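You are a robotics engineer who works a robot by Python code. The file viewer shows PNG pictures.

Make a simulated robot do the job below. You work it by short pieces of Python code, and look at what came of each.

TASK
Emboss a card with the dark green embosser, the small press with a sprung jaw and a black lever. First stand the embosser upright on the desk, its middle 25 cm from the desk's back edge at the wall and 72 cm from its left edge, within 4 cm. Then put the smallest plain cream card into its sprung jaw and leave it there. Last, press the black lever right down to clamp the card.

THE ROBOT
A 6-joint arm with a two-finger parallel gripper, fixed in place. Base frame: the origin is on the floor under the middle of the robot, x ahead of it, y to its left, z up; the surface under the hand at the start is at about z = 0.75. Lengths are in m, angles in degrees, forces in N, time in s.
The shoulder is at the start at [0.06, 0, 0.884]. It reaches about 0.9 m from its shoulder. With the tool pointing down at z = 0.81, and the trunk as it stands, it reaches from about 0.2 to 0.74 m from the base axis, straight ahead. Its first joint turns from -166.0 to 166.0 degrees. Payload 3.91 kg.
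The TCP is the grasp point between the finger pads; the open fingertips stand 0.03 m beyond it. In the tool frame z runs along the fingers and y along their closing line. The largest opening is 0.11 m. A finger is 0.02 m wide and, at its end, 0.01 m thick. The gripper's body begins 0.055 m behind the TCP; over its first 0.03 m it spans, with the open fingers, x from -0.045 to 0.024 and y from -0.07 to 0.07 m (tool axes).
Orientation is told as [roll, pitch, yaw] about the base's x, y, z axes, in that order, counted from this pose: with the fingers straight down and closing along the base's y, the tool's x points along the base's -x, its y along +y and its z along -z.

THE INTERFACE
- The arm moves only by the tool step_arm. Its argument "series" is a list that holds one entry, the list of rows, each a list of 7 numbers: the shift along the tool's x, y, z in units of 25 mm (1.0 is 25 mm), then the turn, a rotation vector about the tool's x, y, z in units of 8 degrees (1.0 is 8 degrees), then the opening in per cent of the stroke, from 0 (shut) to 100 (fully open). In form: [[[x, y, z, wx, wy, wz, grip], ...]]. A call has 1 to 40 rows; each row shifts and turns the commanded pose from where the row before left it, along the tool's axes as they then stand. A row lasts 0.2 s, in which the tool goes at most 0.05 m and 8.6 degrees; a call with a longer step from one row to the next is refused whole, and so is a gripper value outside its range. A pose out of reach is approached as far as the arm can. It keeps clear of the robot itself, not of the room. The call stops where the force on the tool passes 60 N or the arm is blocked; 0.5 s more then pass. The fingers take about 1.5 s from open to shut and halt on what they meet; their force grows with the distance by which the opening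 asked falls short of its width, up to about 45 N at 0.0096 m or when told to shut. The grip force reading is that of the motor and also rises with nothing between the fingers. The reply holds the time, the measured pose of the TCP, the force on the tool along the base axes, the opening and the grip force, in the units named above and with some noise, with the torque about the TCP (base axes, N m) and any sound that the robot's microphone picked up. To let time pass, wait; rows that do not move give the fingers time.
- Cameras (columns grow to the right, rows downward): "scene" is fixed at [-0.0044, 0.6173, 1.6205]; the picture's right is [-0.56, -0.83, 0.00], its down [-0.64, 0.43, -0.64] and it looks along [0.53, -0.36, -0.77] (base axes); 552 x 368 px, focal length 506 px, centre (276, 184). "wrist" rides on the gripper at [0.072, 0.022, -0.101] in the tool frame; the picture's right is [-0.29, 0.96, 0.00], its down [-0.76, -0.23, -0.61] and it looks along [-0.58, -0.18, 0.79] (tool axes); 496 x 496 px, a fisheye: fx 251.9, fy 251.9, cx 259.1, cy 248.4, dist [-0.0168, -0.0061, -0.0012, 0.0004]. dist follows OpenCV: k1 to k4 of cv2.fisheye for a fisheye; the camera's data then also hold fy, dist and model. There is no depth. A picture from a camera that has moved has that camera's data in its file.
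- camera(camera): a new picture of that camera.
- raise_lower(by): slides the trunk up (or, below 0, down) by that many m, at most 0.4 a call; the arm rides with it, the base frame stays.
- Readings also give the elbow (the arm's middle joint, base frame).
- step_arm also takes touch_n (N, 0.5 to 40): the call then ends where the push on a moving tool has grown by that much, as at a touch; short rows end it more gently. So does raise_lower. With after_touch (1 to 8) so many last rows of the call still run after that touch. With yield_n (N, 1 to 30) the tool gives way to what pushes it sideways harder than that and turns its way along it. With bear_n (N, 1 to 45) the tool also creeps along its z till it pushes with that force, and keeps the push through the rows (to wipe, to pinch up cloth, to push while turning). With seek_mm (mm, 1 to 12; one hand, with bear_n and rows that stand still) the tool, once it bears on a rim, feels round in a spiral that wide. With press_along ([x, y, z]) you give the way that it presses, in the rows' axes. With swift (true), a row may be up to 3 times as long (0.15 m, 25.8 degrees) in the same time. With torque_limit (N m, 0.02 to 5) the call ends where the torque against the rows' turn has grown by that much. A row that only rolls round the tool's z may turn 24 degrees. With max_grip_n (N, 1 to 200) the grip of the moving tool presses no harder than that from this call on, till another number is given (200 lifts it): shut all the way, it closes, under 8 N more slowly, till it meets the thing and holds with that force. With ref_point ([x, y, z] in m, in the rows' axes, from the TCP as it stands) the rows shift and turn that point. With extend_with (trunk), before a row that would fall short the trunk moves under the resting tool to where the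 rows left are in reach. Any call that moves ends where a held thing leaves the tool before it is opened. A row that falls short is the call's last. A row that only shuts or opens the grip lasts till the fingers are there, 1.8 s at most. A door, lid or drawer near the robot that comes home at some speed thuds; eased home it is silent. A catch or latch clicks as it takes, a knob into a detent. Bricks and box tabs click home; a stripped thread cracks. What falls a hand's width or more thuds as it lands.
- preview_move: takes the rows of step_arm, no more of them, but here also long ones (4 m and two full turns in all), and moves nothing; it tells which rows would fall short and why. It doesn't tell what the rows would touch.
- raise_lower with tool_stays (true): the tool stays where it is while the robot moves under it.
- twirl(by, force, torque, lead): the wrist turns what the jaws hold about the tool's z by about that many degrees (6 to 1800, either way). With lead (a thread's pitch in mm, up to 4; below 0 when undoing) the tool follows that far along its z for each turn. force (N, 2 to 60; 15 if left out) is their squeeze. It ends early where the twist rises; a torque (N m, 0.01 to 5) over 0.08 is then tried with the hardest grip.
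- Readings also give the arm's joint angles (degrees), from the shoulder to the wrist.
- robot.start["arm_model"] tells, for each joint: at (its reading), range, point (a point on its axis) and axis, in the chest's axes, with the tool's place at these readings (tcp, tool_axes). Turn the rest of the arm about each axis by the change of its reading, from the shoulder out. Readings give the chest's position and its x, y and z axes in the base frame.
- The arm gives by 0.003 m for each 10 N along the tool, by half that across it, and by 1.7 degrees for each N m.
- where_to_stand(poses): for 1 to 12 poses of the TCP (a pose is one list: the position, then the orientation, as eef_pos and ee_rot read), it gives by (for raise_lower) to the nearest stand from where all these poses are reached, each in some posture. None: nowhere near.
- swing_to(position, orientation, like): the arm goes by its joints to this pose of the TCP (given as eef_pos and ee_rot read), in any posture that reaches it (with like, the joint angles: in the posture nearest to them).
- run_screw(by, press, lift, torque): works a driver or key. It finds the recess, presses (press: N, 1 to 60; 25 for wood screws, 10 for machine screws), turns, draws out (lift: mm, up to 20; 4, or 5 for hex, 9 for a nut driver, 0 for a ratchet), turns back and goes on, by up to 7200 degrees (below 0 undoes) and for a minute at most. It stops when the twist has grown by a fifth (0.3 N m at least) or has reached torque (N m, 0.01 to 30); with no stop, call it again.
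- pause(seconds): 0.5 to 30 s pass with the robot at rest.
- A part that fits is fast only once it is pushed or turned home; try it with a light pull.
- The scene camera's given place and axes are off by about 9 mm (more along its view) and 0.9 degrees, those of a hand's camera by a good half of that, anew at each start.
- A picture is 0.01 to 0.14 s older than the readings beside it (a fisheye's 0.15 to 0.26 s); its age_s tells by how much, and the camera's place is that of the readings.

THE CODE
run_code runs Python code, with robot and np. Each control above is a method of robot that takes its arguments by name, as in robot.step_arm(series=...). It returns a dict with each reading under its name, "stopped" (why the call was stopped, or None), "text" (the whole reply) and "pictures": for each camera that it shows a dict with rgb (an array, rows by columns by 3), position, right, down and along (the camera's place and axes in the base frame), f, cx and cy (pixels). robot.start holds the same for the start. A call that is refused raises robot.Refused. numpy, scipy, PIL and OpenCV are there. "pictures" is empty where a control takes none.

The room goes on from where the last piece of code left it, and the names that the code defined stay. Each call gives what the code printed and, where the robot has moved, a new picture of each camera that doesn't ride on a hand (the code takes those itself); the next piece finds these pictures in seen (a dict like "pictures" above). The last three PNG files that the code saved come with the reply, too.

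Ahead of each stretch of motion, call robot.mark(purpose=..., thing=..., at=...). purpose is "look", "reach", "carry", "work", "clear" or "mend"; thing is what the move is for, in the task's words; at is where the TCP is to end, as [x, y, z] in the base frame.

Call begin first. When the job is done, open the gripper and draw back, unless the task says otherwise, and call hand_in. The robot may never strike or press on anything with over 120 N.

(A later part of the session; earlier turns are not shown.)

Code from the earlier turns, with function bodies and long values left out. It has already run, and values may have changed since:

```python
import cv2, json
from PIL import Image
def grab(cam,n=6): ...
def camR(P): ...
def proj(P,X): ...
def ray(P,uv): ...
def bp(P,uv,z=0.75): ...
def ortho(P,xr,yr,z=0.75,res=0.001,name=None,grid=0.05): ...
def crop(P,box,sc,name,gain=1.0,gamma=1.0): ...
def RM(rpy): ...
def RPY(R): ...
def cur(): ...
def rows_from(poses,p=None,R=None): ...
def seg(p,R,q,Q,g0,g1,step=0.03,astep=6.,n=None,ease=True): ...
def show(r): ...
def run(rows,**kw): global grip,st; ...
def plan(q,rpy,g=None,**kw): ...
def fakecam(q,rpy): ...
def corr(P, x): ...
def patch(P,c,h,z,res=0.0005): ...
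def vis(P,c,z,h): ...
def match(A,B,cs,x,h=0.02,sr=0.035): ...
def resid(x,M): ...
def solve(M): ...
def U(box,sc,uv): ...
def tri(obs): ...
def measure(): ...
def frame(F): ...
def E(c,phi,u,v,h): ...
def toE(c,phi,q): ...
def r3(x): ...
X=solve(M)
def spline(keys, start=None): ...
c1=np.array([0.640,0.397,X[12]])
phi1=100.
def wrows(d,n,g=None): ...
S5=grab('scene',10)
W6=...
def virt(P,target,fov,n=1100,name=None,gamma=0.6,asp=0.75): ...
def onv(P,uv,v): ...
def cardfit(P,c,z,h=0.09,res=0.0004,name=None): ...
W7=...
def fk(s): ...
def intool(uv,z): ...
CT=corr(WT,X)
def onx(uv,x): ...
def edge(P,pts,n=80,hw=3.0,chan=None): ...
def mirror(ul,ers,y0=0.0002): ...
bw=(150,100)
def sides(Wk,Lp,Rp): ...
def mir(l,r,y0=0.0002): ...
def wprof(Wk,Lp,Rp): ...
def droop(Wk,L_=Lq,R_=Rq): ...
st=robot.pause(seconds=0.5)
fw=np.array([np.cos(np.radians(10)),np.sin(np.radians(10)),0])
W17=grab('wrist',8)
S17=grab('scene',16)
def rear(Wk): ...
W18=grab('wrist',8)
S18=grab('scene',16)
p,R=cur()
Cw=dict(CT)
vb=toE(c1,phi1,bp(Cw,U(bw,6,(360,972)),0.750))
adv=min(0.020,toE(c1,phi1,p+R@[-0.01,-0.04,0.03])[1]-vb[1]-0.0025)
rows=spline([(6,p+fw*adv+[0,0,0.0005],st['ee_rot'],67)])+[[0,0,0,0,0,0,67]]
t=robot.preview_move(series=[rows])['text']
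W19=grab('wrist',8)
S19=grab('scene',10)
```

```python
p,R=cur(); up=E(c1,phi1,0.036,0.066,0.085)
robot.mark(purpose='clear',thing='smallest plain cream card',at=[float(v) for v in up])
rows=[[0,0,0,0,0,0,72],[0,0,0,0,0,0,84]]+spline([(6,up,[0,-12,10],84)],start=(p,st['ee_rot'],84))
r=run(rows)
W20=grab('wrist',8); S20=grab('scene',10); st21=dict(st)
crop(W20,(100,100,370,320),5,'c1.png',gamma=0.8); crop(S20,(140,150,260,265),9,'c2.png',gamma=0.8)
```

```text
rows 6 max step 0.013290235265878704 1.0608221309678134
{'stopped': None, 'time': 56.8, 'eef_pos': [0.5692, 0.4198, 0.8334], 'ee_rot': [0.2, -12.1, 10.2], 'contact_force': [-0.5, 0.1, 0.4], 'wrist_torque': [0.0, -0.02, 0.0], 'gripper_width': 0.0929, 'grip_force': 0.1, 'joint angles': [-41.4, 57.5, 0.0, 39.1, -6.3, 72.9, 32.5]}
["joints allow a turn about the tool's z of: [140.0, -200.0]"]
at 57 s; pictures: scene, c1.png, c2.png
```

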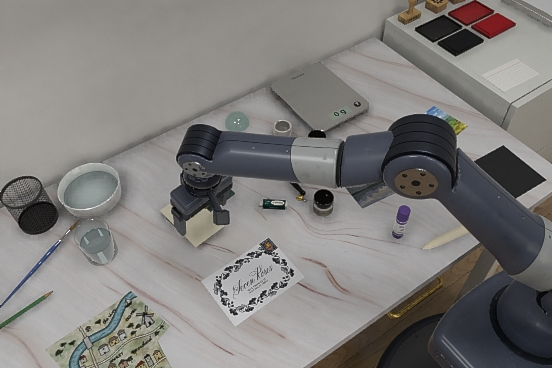

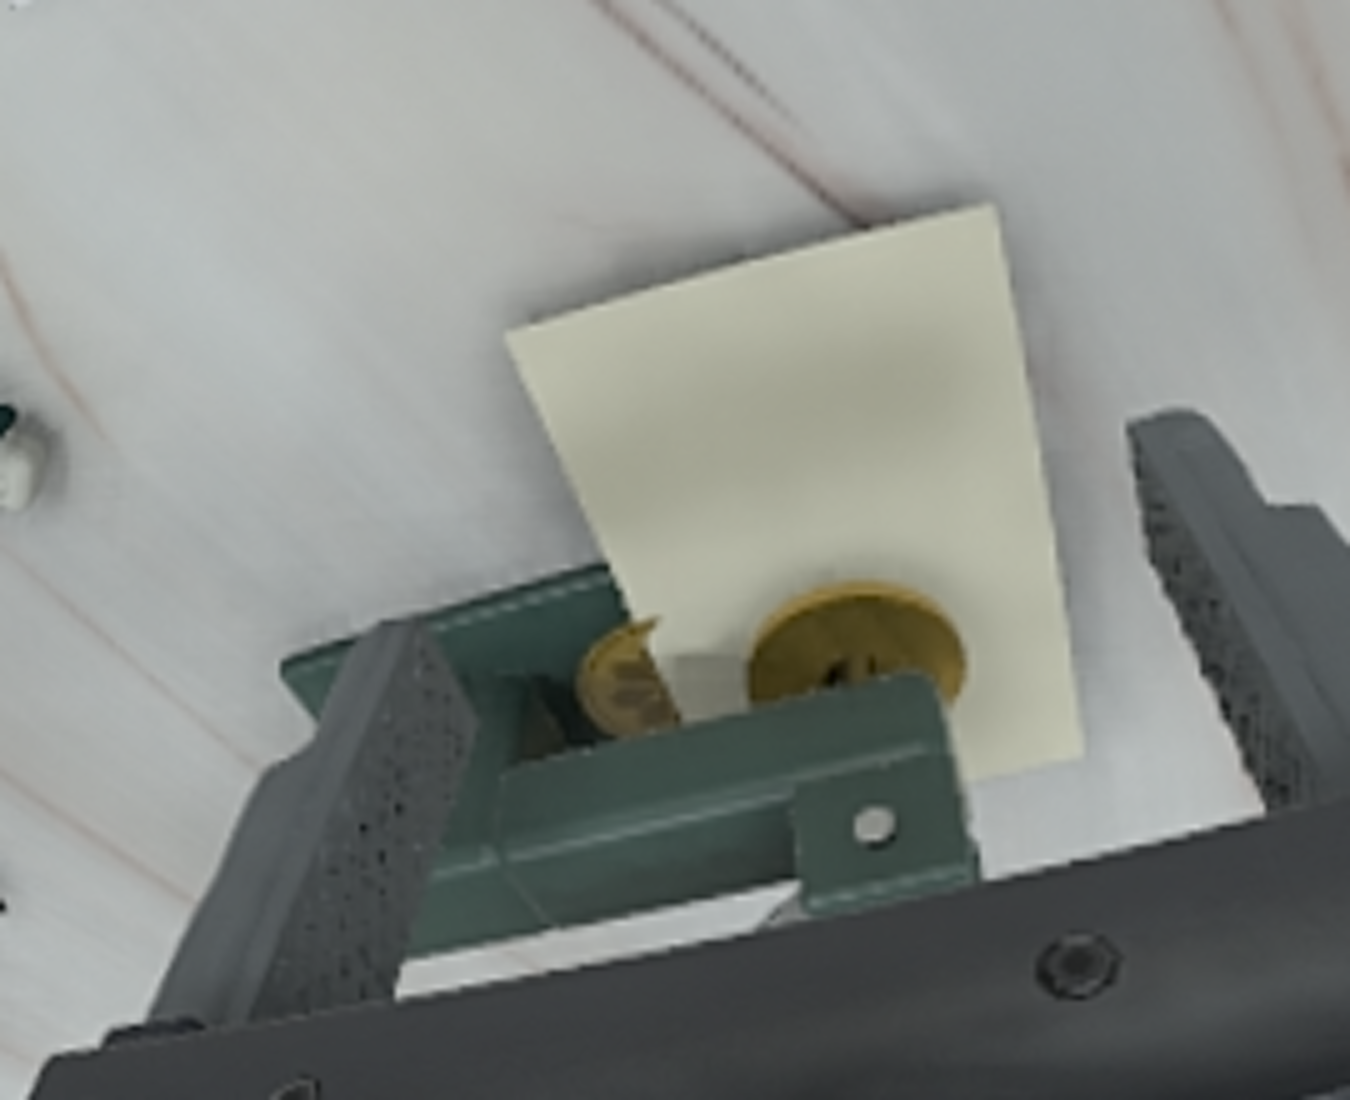

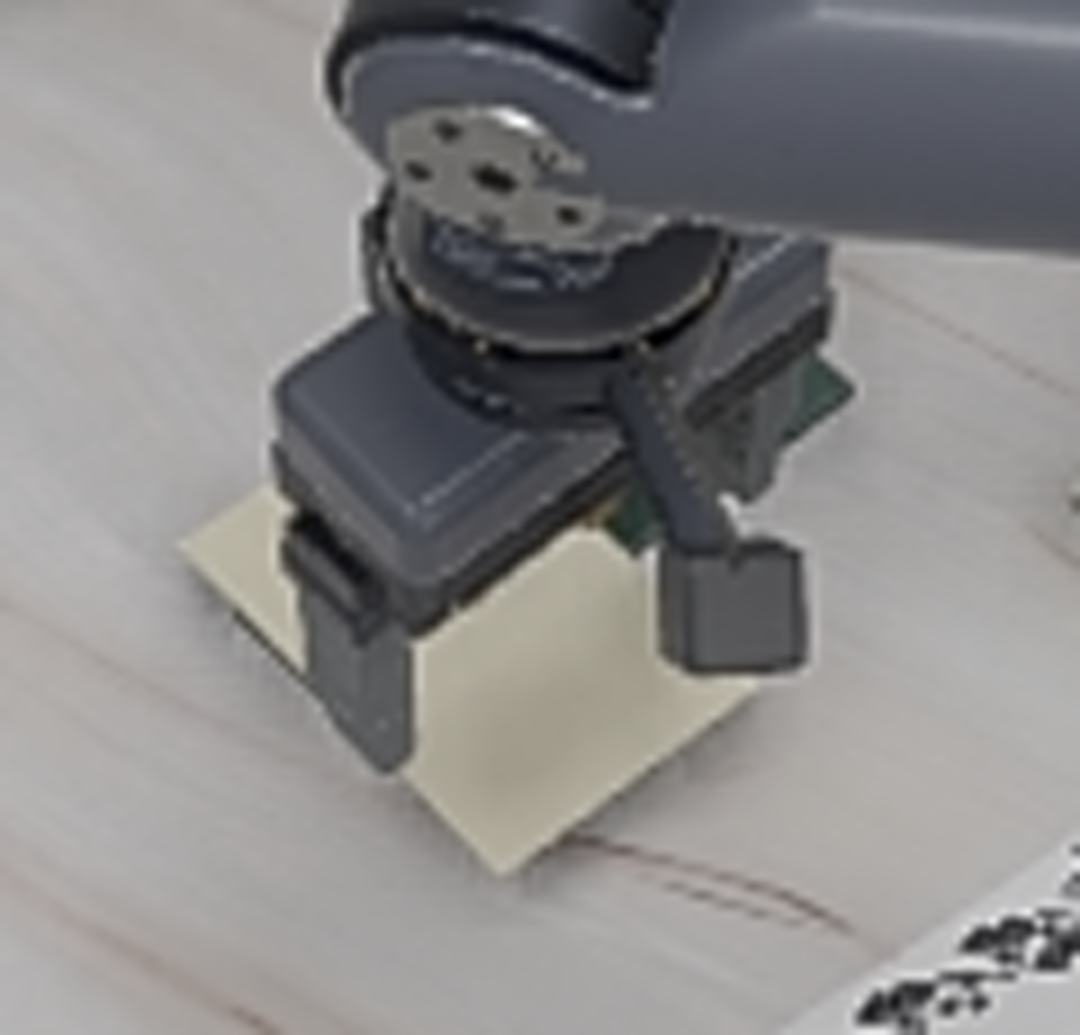

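```python
print('pivot',toE(c1,phi1,tri([(W20,U((100,100),5,(874,824))),(S5,U((155,135),11,(362,740))),(W6,U((0,0),2,(208,635)))])[0]), onv(corr(W20,X),U((100,100),5,(874,824)),0.016))
CS=corr(S5,X)
for nm,uv,v in [('grip near top L',(512,458),0.011),('grip near top R',(437,402),-0.012),('tip top L',(672,238),0.011),('tip top R',(598,178),-0.012)]: print(nm,onv(CS,U((155,135),11,uv),v))
for nm,uv,v in [('W6 grip start',(97,808),0.012),('W6 grip start bot',(124,807),0.012)]: print(nm,onv(corr(W6,X),U((0,0),2,uv),v))
def sideview(P,v,name,ur=(-0.10,0.09),hr=(-0.005,0.16),res=0.00016):
    us=np.arange(ur[1],ur[0],-res); hs=np.arange(hr[1],hr[0],-res); Hh,Uu=np.meshgrid(hs,us,indexing='ij'); a=np.radians(phi1)
    Pt=np.stack([c1[0]+Uu*np.cos(a)-v*np.sin(a),c1[1]+Uu*np.sin(a)+v*np.cos(a),c1[2]+Hh],-1); uv=proj(corr(P,X),Pt).astype(np.float32)
    im=np.clip(cv2.remap(255*(np.asarray(P['rgb'],np.float32)/255)**0.65,uv[...,0],uv[...,1],cv2.INTER_CUBIC),0,255).astype(np.uint8).copy(); ov=im.copy()
    for u in np.arange(-0.1,0.1,0.01): c=int((ur[1]-u)/res); cv2.line(ov,(c,0),(c,2000),(255,255,0)); cv2.putText(im,'%d'%round(u*1000),(c,12),0,.45,(255,0,0))
    for h in np.arange(0,0.17,0.01): c=int((hr[1]-h)/res); cv2.line(ov,(0,c),(2000,c),(255,255,0)); cv2.putText(im,'%d'%round(h*1000),(0,c),0,.45,(255,0,0))
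    Image.fromarray(cv2.addWeighted(ov,.25,im,.75,0)).save(name)
sideview(W7,0.012,'a.png'); sideview(S5,0.012,'b.png'); sideview(W6,0.012,'c.png')
for uv in [(503,333),(993,203),(1085,752)]: print('card',toE(c1,phi1,bp(corr(W20,X),U((100,100),5,uv),0.757)))
```

```text
pivot [0.0371 0.0163 0.064 ] [0.0369 0.016  0.0642]
grip near top L [-0.0095  0.011   0.1012]
grip near top R [-0.0095 -0.012   0.0981]
tip top L [-0.052   0.011   0.1281]
tip top R [-0.0529 -0.012   0.1261]
W6 grip start [-0.0171  0.012   0.0905]
W6 grip start bot [-0.0096  0.012   0.0939]
card [0.0003 0.0803 0.007 ]
card [0.0765 0.0786 0.007 ]
card [ 0.0744 -0.0502  0.007 ]
at 57 s; pictures: a.png, b.png, c.png
```

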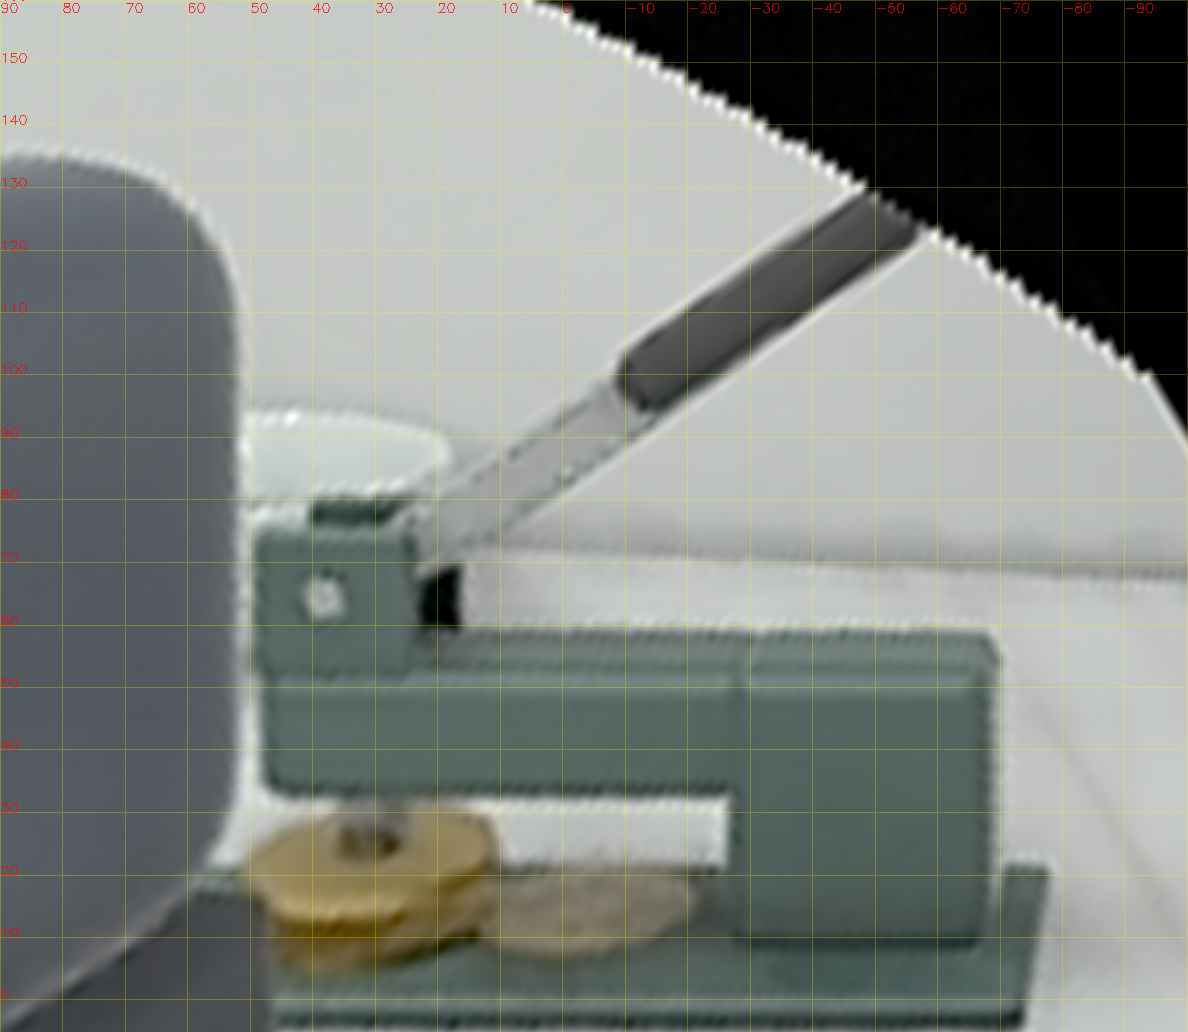

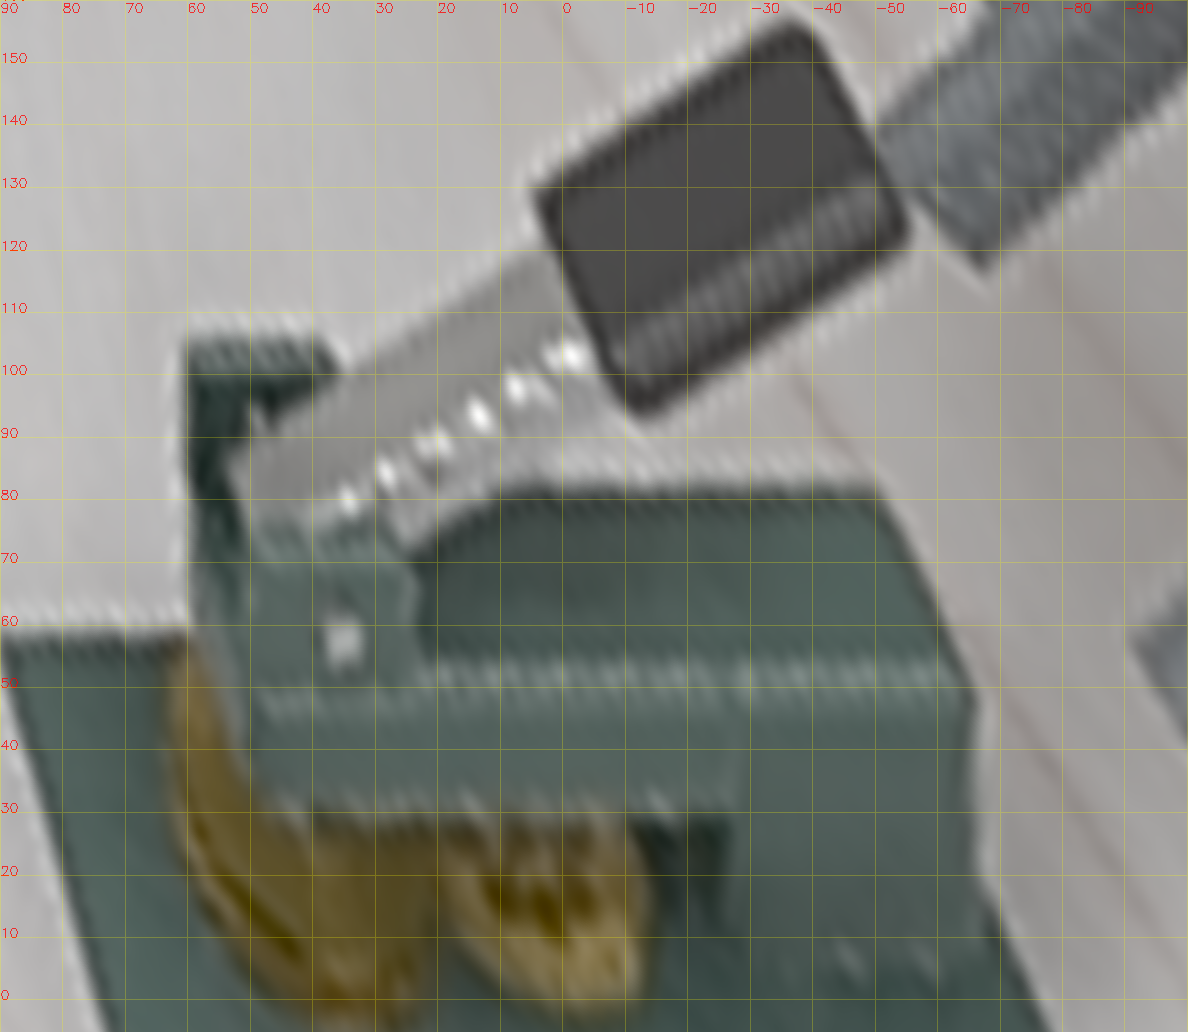

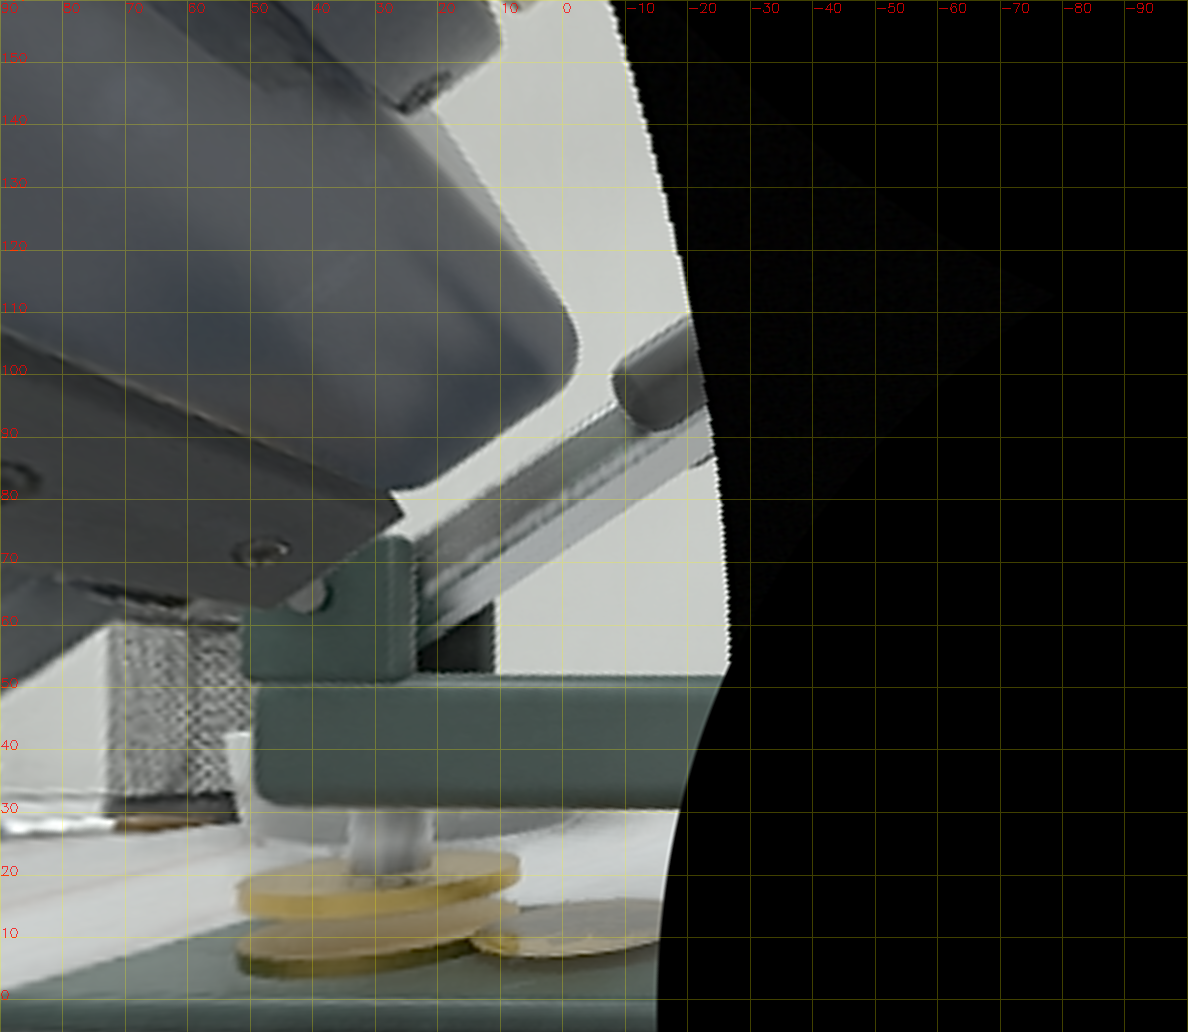

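```python
prp=[0,-15,10]; tp=np.array([0.009,-0.008,0.03])
def lev(a,r=0.091,off=0.005):
    a=np.radians(a); return E(c1,phi1,0.037-r*np.cos(a)+off*np.sin(a),0.002,0.064+r*np.sin(a)+off*np.cos(a))-RM(prp)@tp
hov=lev(39.5); print(hov,toE(c1,phi1,hov))
rows=spline([(7,E(c1,phi1,0.008,0.056,0.158),[0,-14.5,10],10),(4,E(c1,phi1,-0.012,0.006,0.168),prp,0),(3,hov,prp,0)])
arc=rows_from([(lev(a),RM(prp),0) for a in np.arange(37,-5,-2.)],hov,RM(prp))
t=robot.preview_move(series=[rows+arc])['text']; print(t)
if 'every row' in t:
    robot.mark(purpose='reach',thing='black lever',at=[float(v) for v in hov])
    r=run(rows,max_grip_n=200); print(toE(c1,phi1,st['eef_pos']))
    W21=grab('wrist',8); S21=grab('scene',10); st22=dict(st)
    crop(W21,(140,80,410,300),5,'c1.png',gamma=0.7); crop(S21,(140,130,260,255),9,'c2.png',gamma=0.7)
```

```text
[0.6428 0.3751 0.907 ] [-0.022   0.0011  0.157 ]
rows 14 max step 0.017259062232643 0.4724733406741543
every row is in reach
{'stopped': None, 'time': 59.9, 'eef_pos': [0.6421, 0.3765, 0.9084], 'ee_rot': [-0.2, -15.0, 9.9], 'contact_force': [0.3, -0.6, -0.2], 'wrist_torque': [-0.03, 0.02, 0.0], 'gripper_width': 0.0001, 'grip_force': 34.4, 'joint angles': [-34.6, 61.9, 0.0, 18.5, -6.4, 85.9, 24.4]}
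["joints allow a turn about the tool's z of: [140.0, -190.0]"]
[-0.0206  0.0015  0.1584]
at 60 s; pictures: scene, c1.png, c2.png
```

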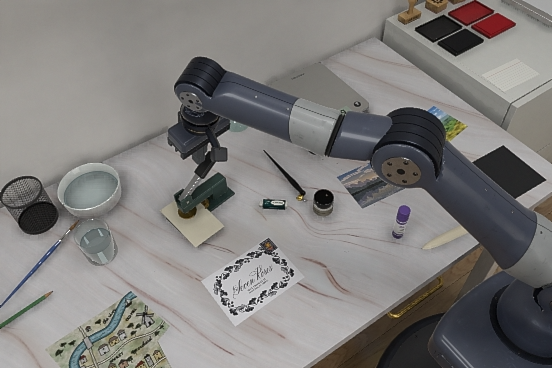

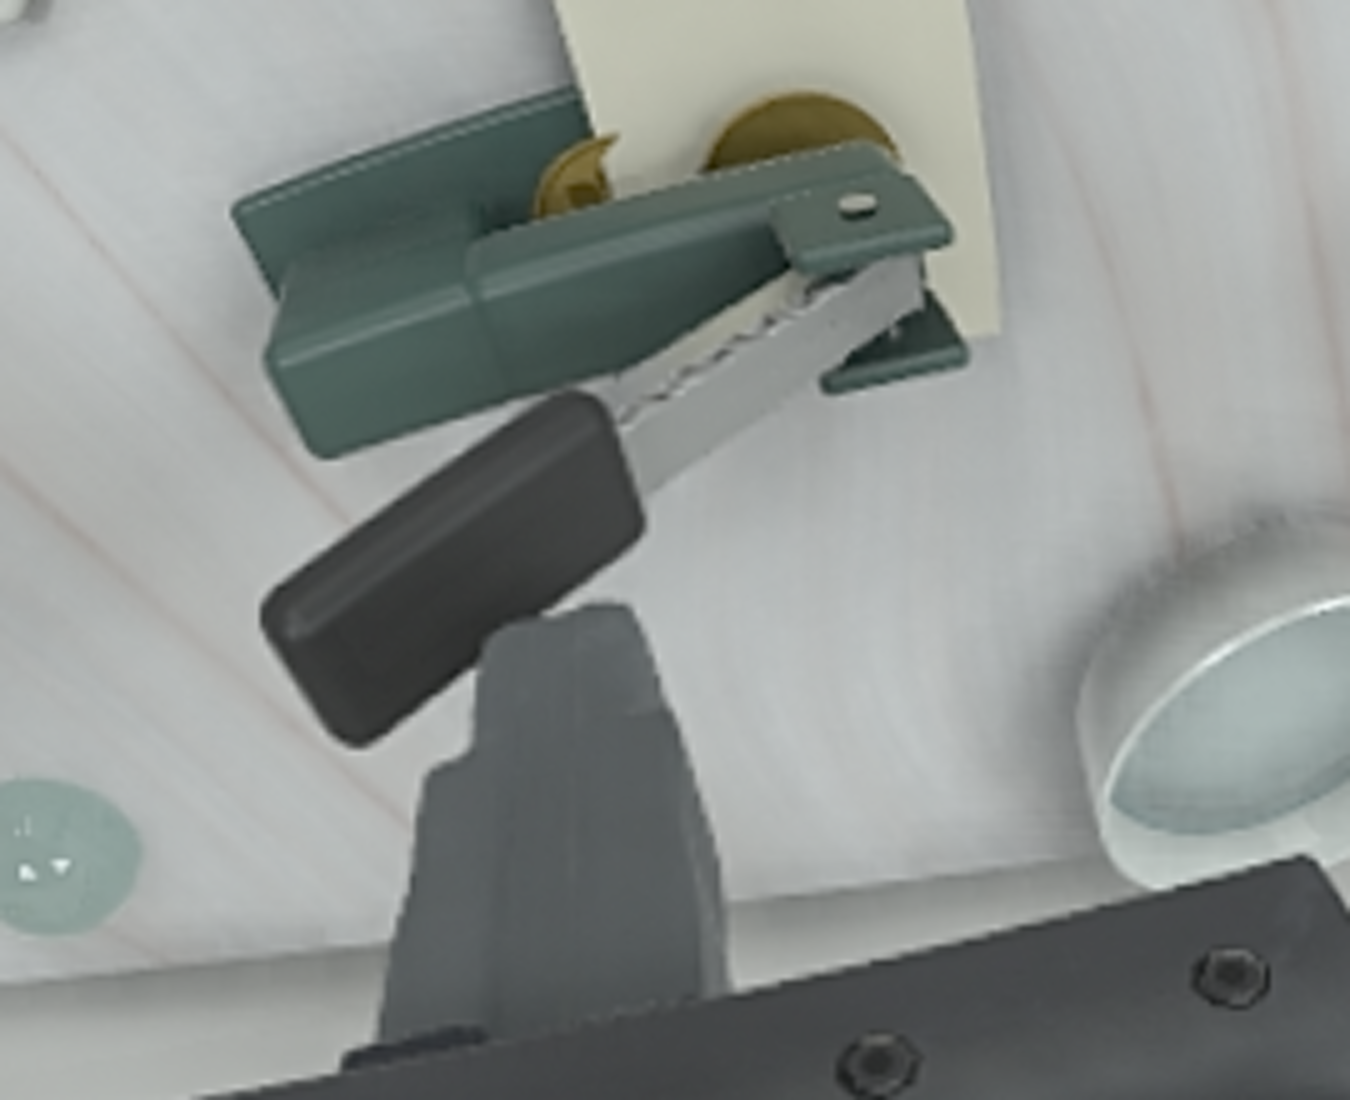

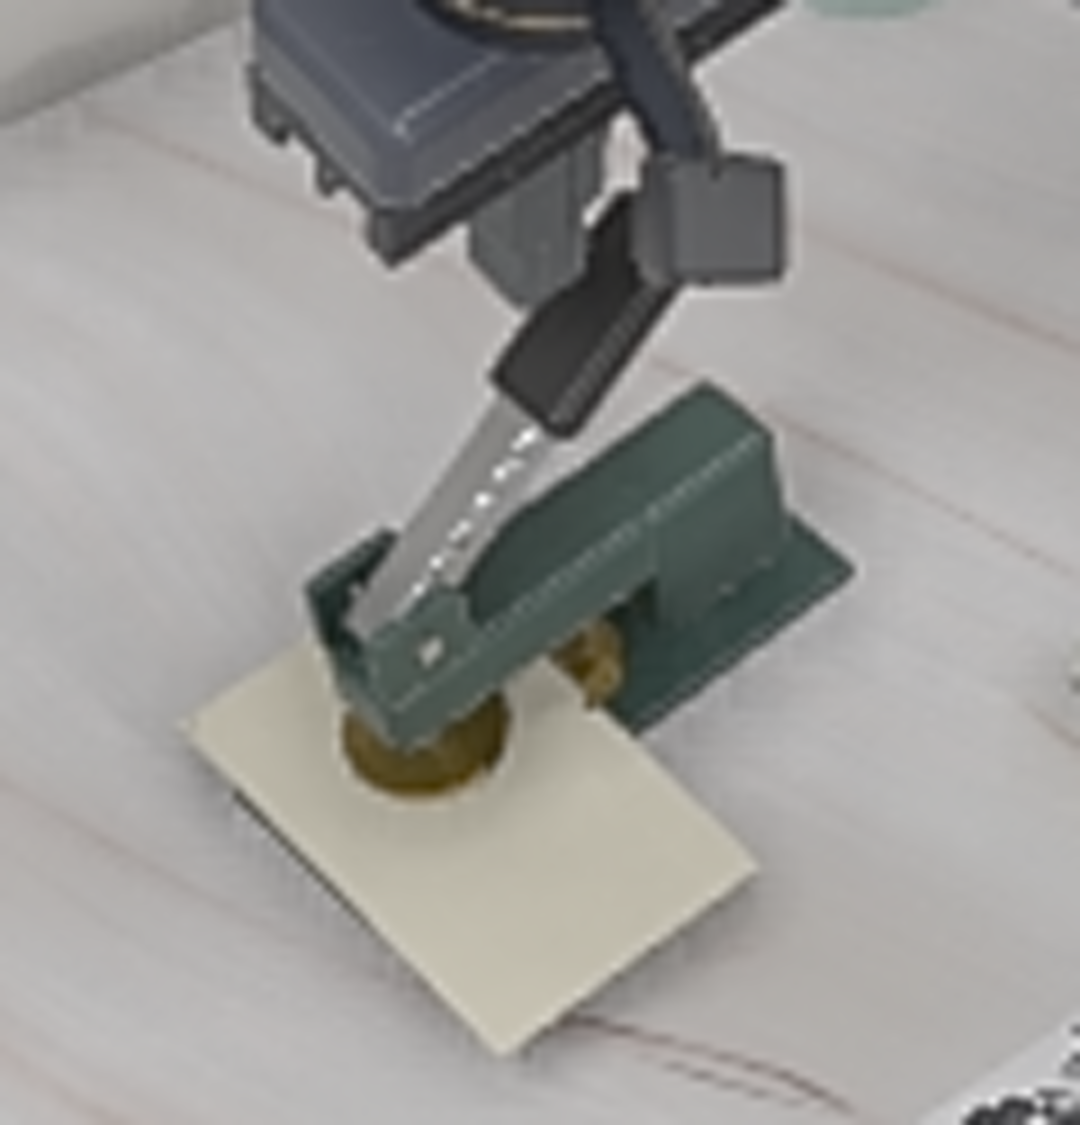

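```python
Cw=corr(W21,X)
def onlever(uv):
    o=toE(c1,phi1,Cw['position']); d=toE(c1,phi1,Cw['position']+ray(Cw,uv))-o; a=np.radians(34.5); n=np.array([np.sin(a),0,np.cos(a)])
    return o+d*((np.array([0.037,0,0.064])-o)@n+0.004)/(d@n)
e=[onlever(U((140,80),5,u)) for u in [(430,525),(470,665)]]; print(e)
vm=(e[0][1]+e[1][1])/2; print(vm)
if abs(vm)<0.004:
    robot.mark(purpose='work',thing='black lever',at=[float(v) for v in lev(-2)])
    rows=rows_from([(lev(a),RM(prp),0) for a in np.arange(37,-3.5,-2.5)])
    r=run(rows,touch_n=20); 
    def ang():
        p,R=cur(); q=toE(c1,phi1,p+R@tp); d=np.array([0.037-q[0],q[2]-0.064]); return q,np.degrees(np.arctan2(d[1],d[0])-np.arcsin(0.005/np.linalg.norm(d)))
    print(ang())
    W22=grab('wrist',8); S22=grab('scene',10); st23=dict(st)
    crop(W22,(140,80,410,300),5,'c1.png',gamma=0.7); crop(S22,(140,130,260,255),9,'c2.png',gamma=0.7)
```

```text
[array([-0.0347,  0.0142,  0.1181]), array([-0.0376, -0.0085,  0.1201])]
0.0028491989581316615
{'stopped': None, 'time': 63.7, 'eef_pos': [0.6478, 0.3514, 0.8574], 'ee_rot': [0.4, -15.9, 10.0], 'contact_force': [-0.5, 1.1, 18.8], 'wrist_torque': [-0.05, 0.04, 0.0], 'gripper_width': 0.0001, 'grip_force': 34.2, 'joint angles': [-32.5, 59.0, 0.0, 33.0, -5.9, 73.2, 23.6]}
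["joints allow a turn about the tool's z of: [140.0, -190.0]"]
(array([-0.0541,  0.0007,  0.076 ]), np.float64(4.405147769288704))
at 64 s; pictures: scene, c1.png, c2.png
```

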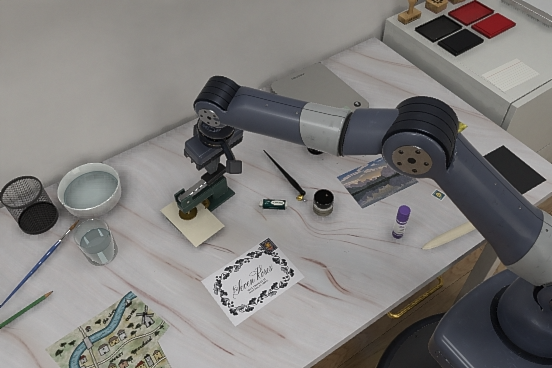

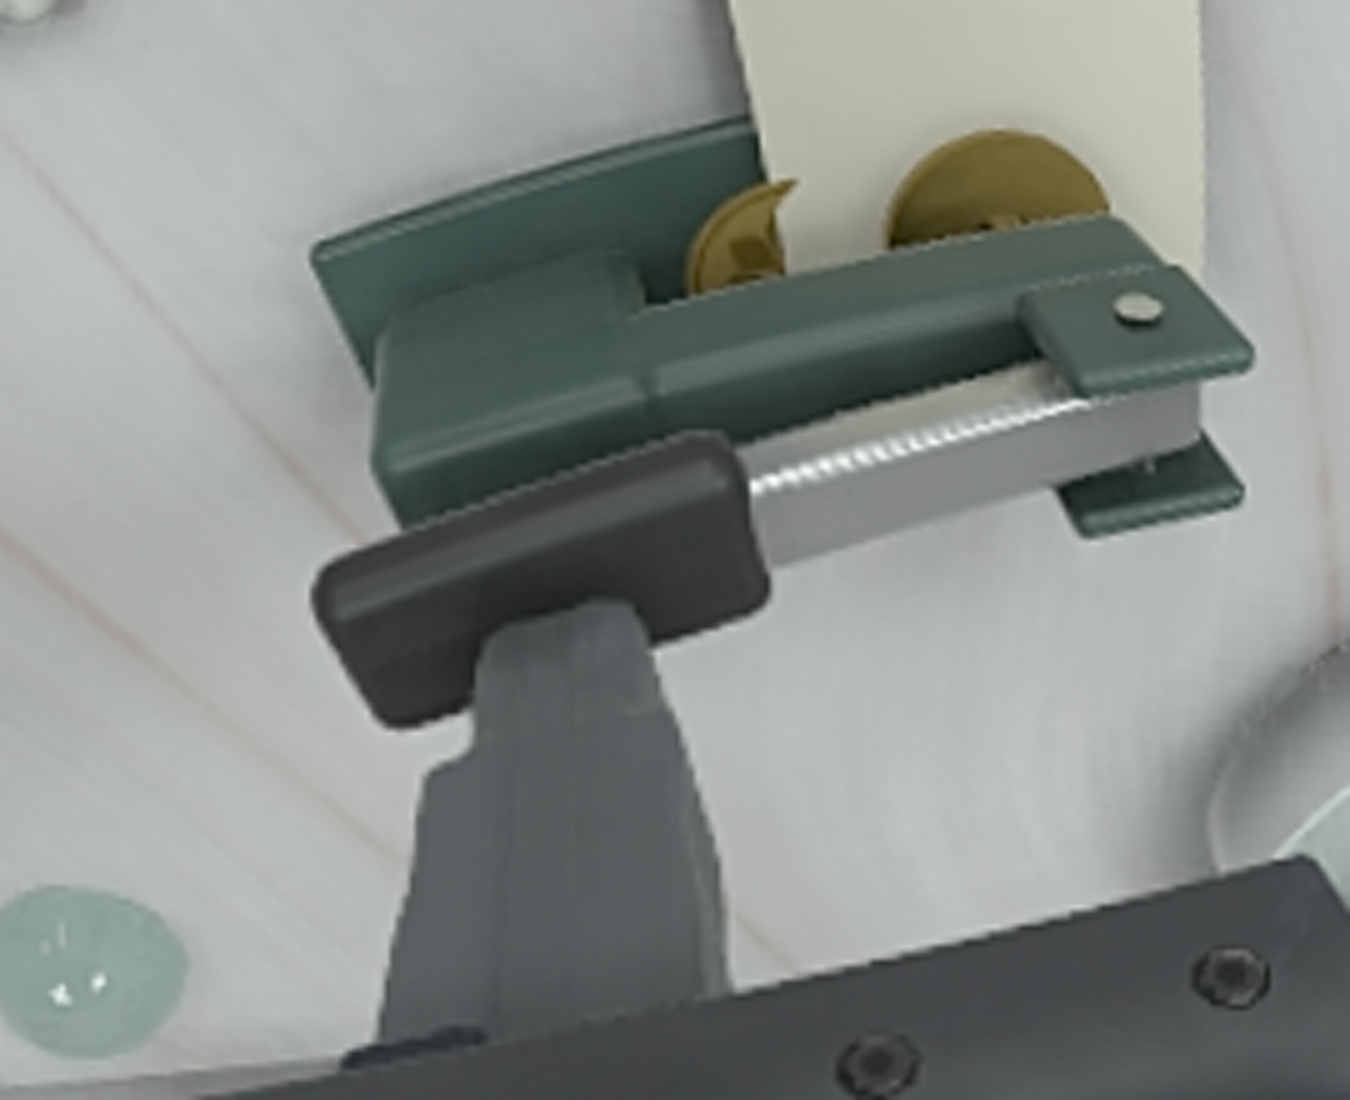

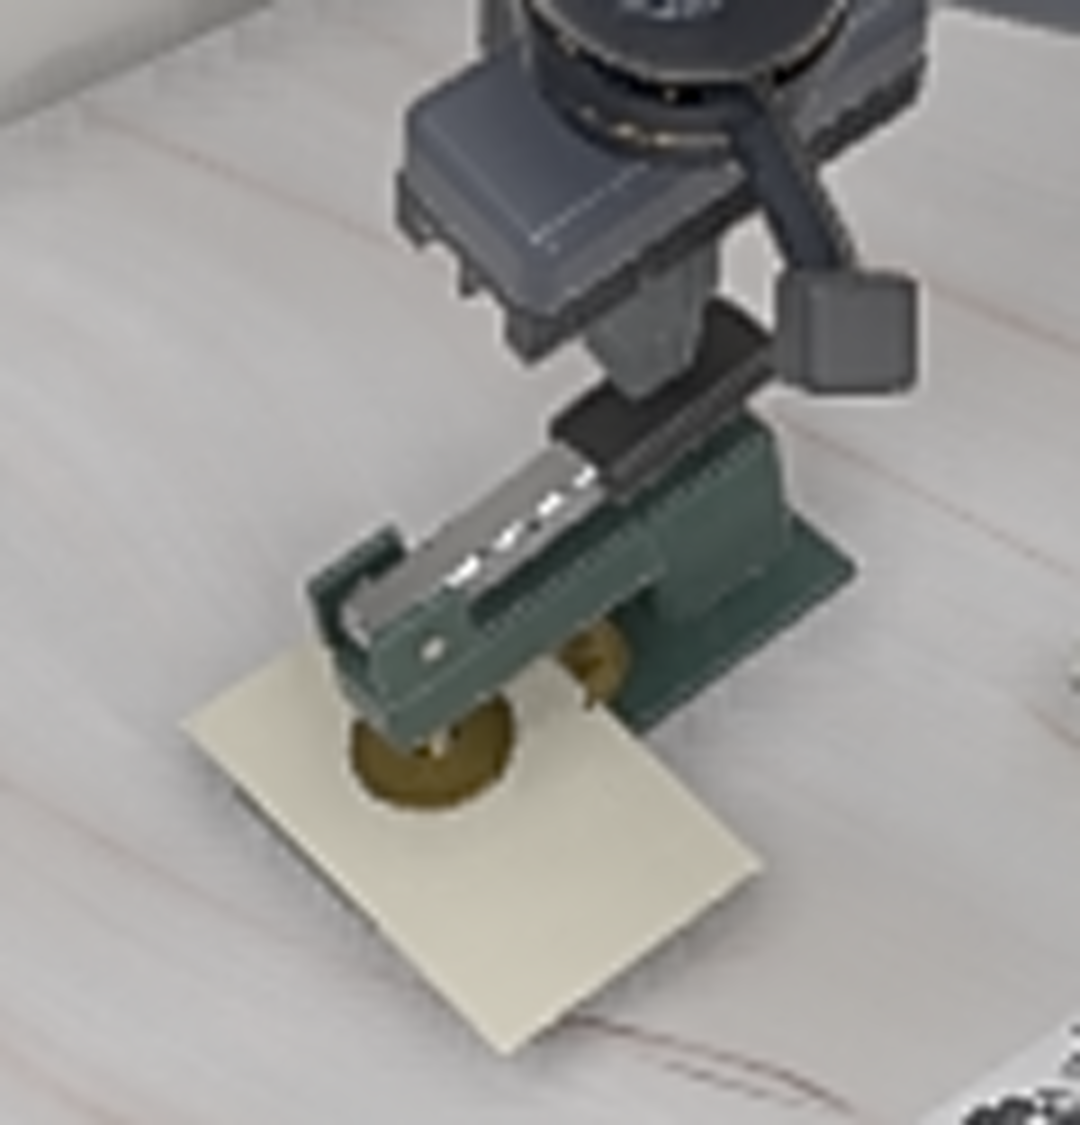

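```python
r=run(wrows([0,0,-0.007],4)+[[0,0,0,0,0,0,0]]*3); print(ang())
W23=grab('wrist',8); S23=grab('scene',10); st24=dict(st)
crop(W23,(140,80,410,300),5,'c1.png',gamma=0.7); crop(S23,(140,130,260,255),9,'c2.png',gamma=0.7)
```

```text
{'stopped': None, 'time': 65.2, 'eef_pos': [0.6477, 0.3507, 0.8512], 'ee_rot': [0.5, -15.9, 9.7], 'contact_force': [-0.3, 0.5, 21.0], 'wrist_torque': [0.04, 0.03, 0.03], 'gripper_width': 0.0001, 'grip_force': 35.0, 'joint angles': [-32.5, 58.9, 0.0, 34.2, -5.9, 71.9, 23.7]}
['mean force: [0.04, 1.2, 21.43]', "joints allow a turn about the tool's z of: [140.0, -190.0]", 'heard: thud']
(array([-0.0547,  0.0009,  0.0698]), np.float64(0.5099378732837354))
at 65 s; pictures: scene, c1.png, c2.png
```

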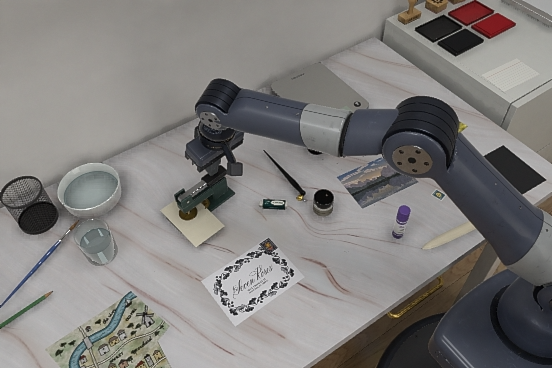

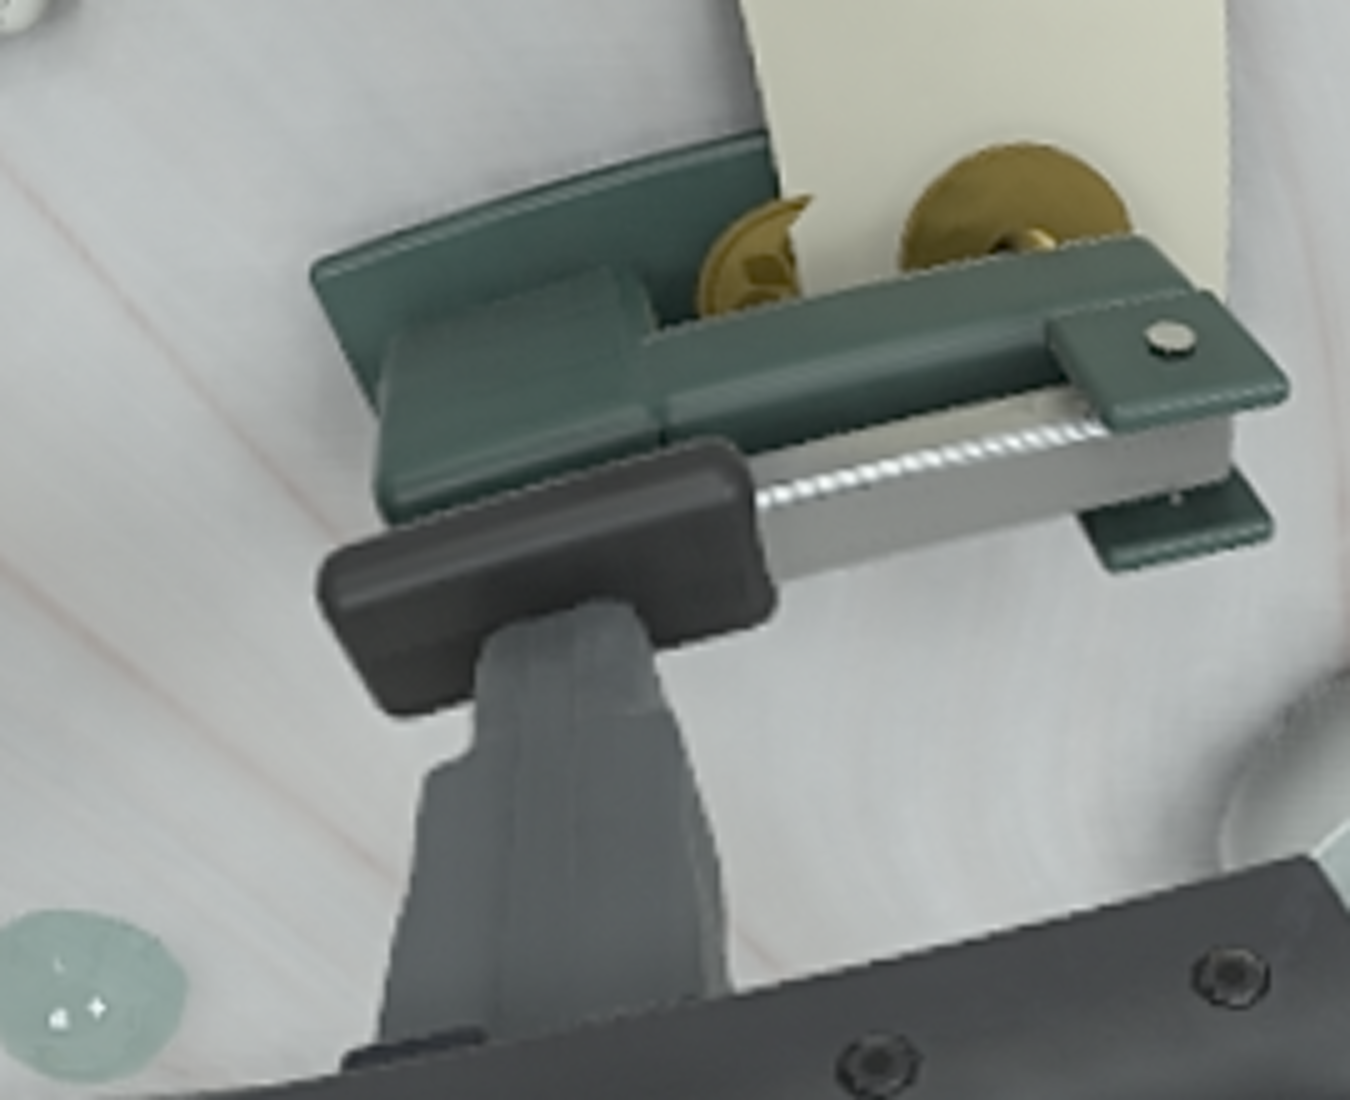

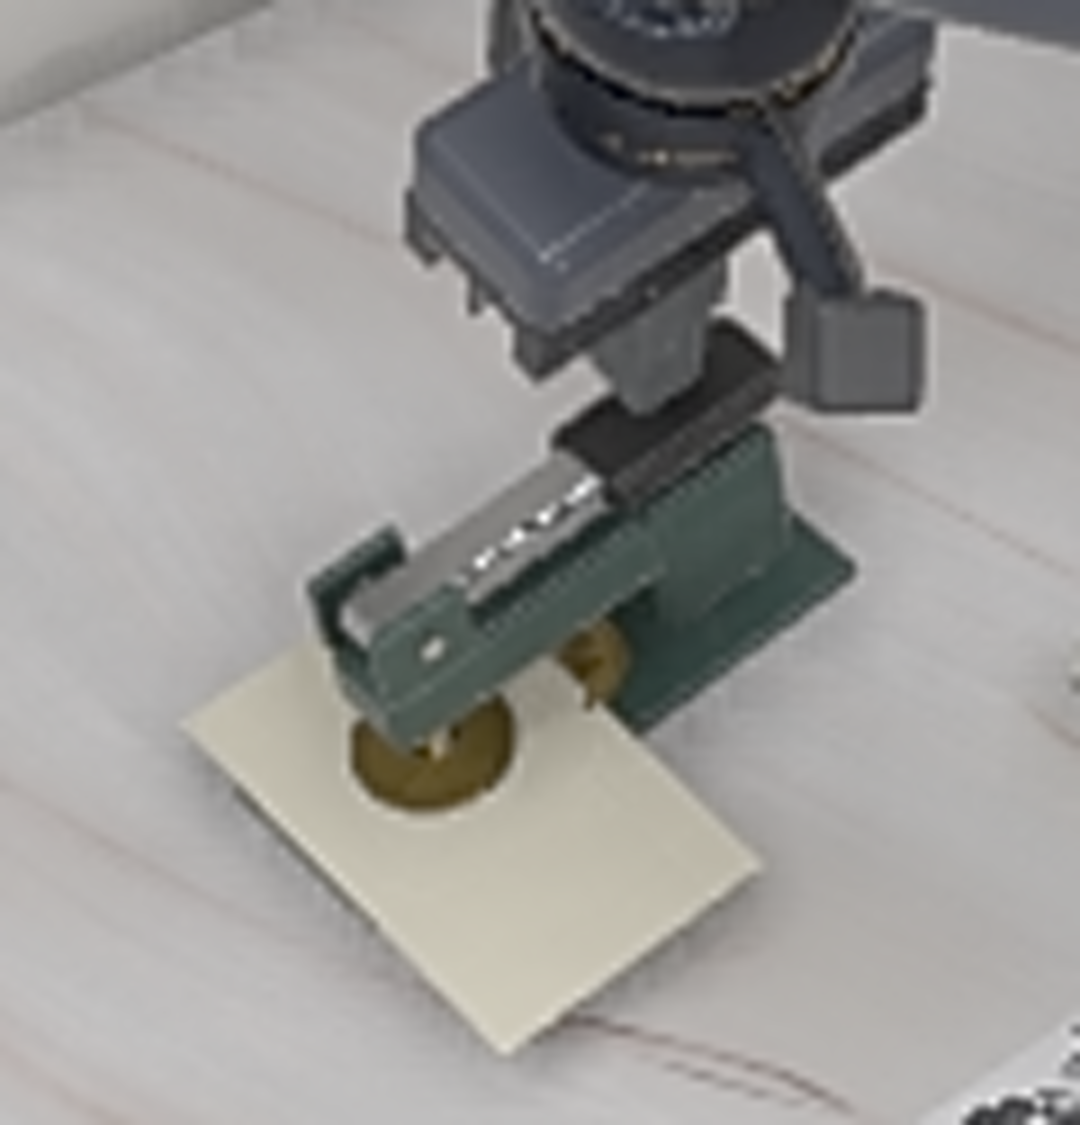

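```python
r=run(wrows([0,0,-0.009],7),touch_n=13); print(ang())
st=robot.pause(seconds=0.6); show(st); print(ang())
W24=grab('wrist',8); S24=grab('scene',10); st25=dict(st)
crop(W24,(140,80,410,300),5,'c1.png',gamma=0.7)
```

```text
{'stopped': "stopped in row 7: the force on the tool changed by as much as was asked; the commanded pose now lies on the row's line, as far along as the tool got", 'time': 67.4, 'eef_pos': [0.6464, 0.3502, 0.8607], 'ee_rot': [0.8, -16.2, 9.6], 'contact_force': [-2.3, 1.0, 17.7], 'wrist_torque': [-0.02, 0.04, 0.01], 'gripper_width': 0.0001, 'grip_force': 34.8, 'joint angles': [-32.4, 58.6, 0.0, 33.3, -5.7, 73.0, 23.6]}
["joints allow a turn about the tool's z of: [150.0, -190.0]", "stopped in row 7: the force on the tool changed by as much as was asked; the commanded pose now lies on the row's line, as far along as the tool got"]
(array([-0.0548,  0.0021,  0.0793]), np.float64(6.369243881953527))
{'stopped': None, 'time': 68.0, 'eef_pos': [0.6479, 0.3516, 0.8606], 'ee_rot': [0.3, -15.9, 9.9], 'contact_force': [-1.4, 2.6, 17.0], 'wrist_torque': [0.04, 0.05, -0.01], 'gripper_width': 0.0001, 'grip_force': 35.0, 'joint angles': [-32.6, 58.9, 0.0, 32.6, -6.0, 73.8, 23.6]}
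['mean force: [-1.92, 2.33, 17.17]']
(array([-0.0539,  0.0005,  0.0792]), np.float64(6.407487044725097))
at 68 s; pictures: scene, c1.png
```

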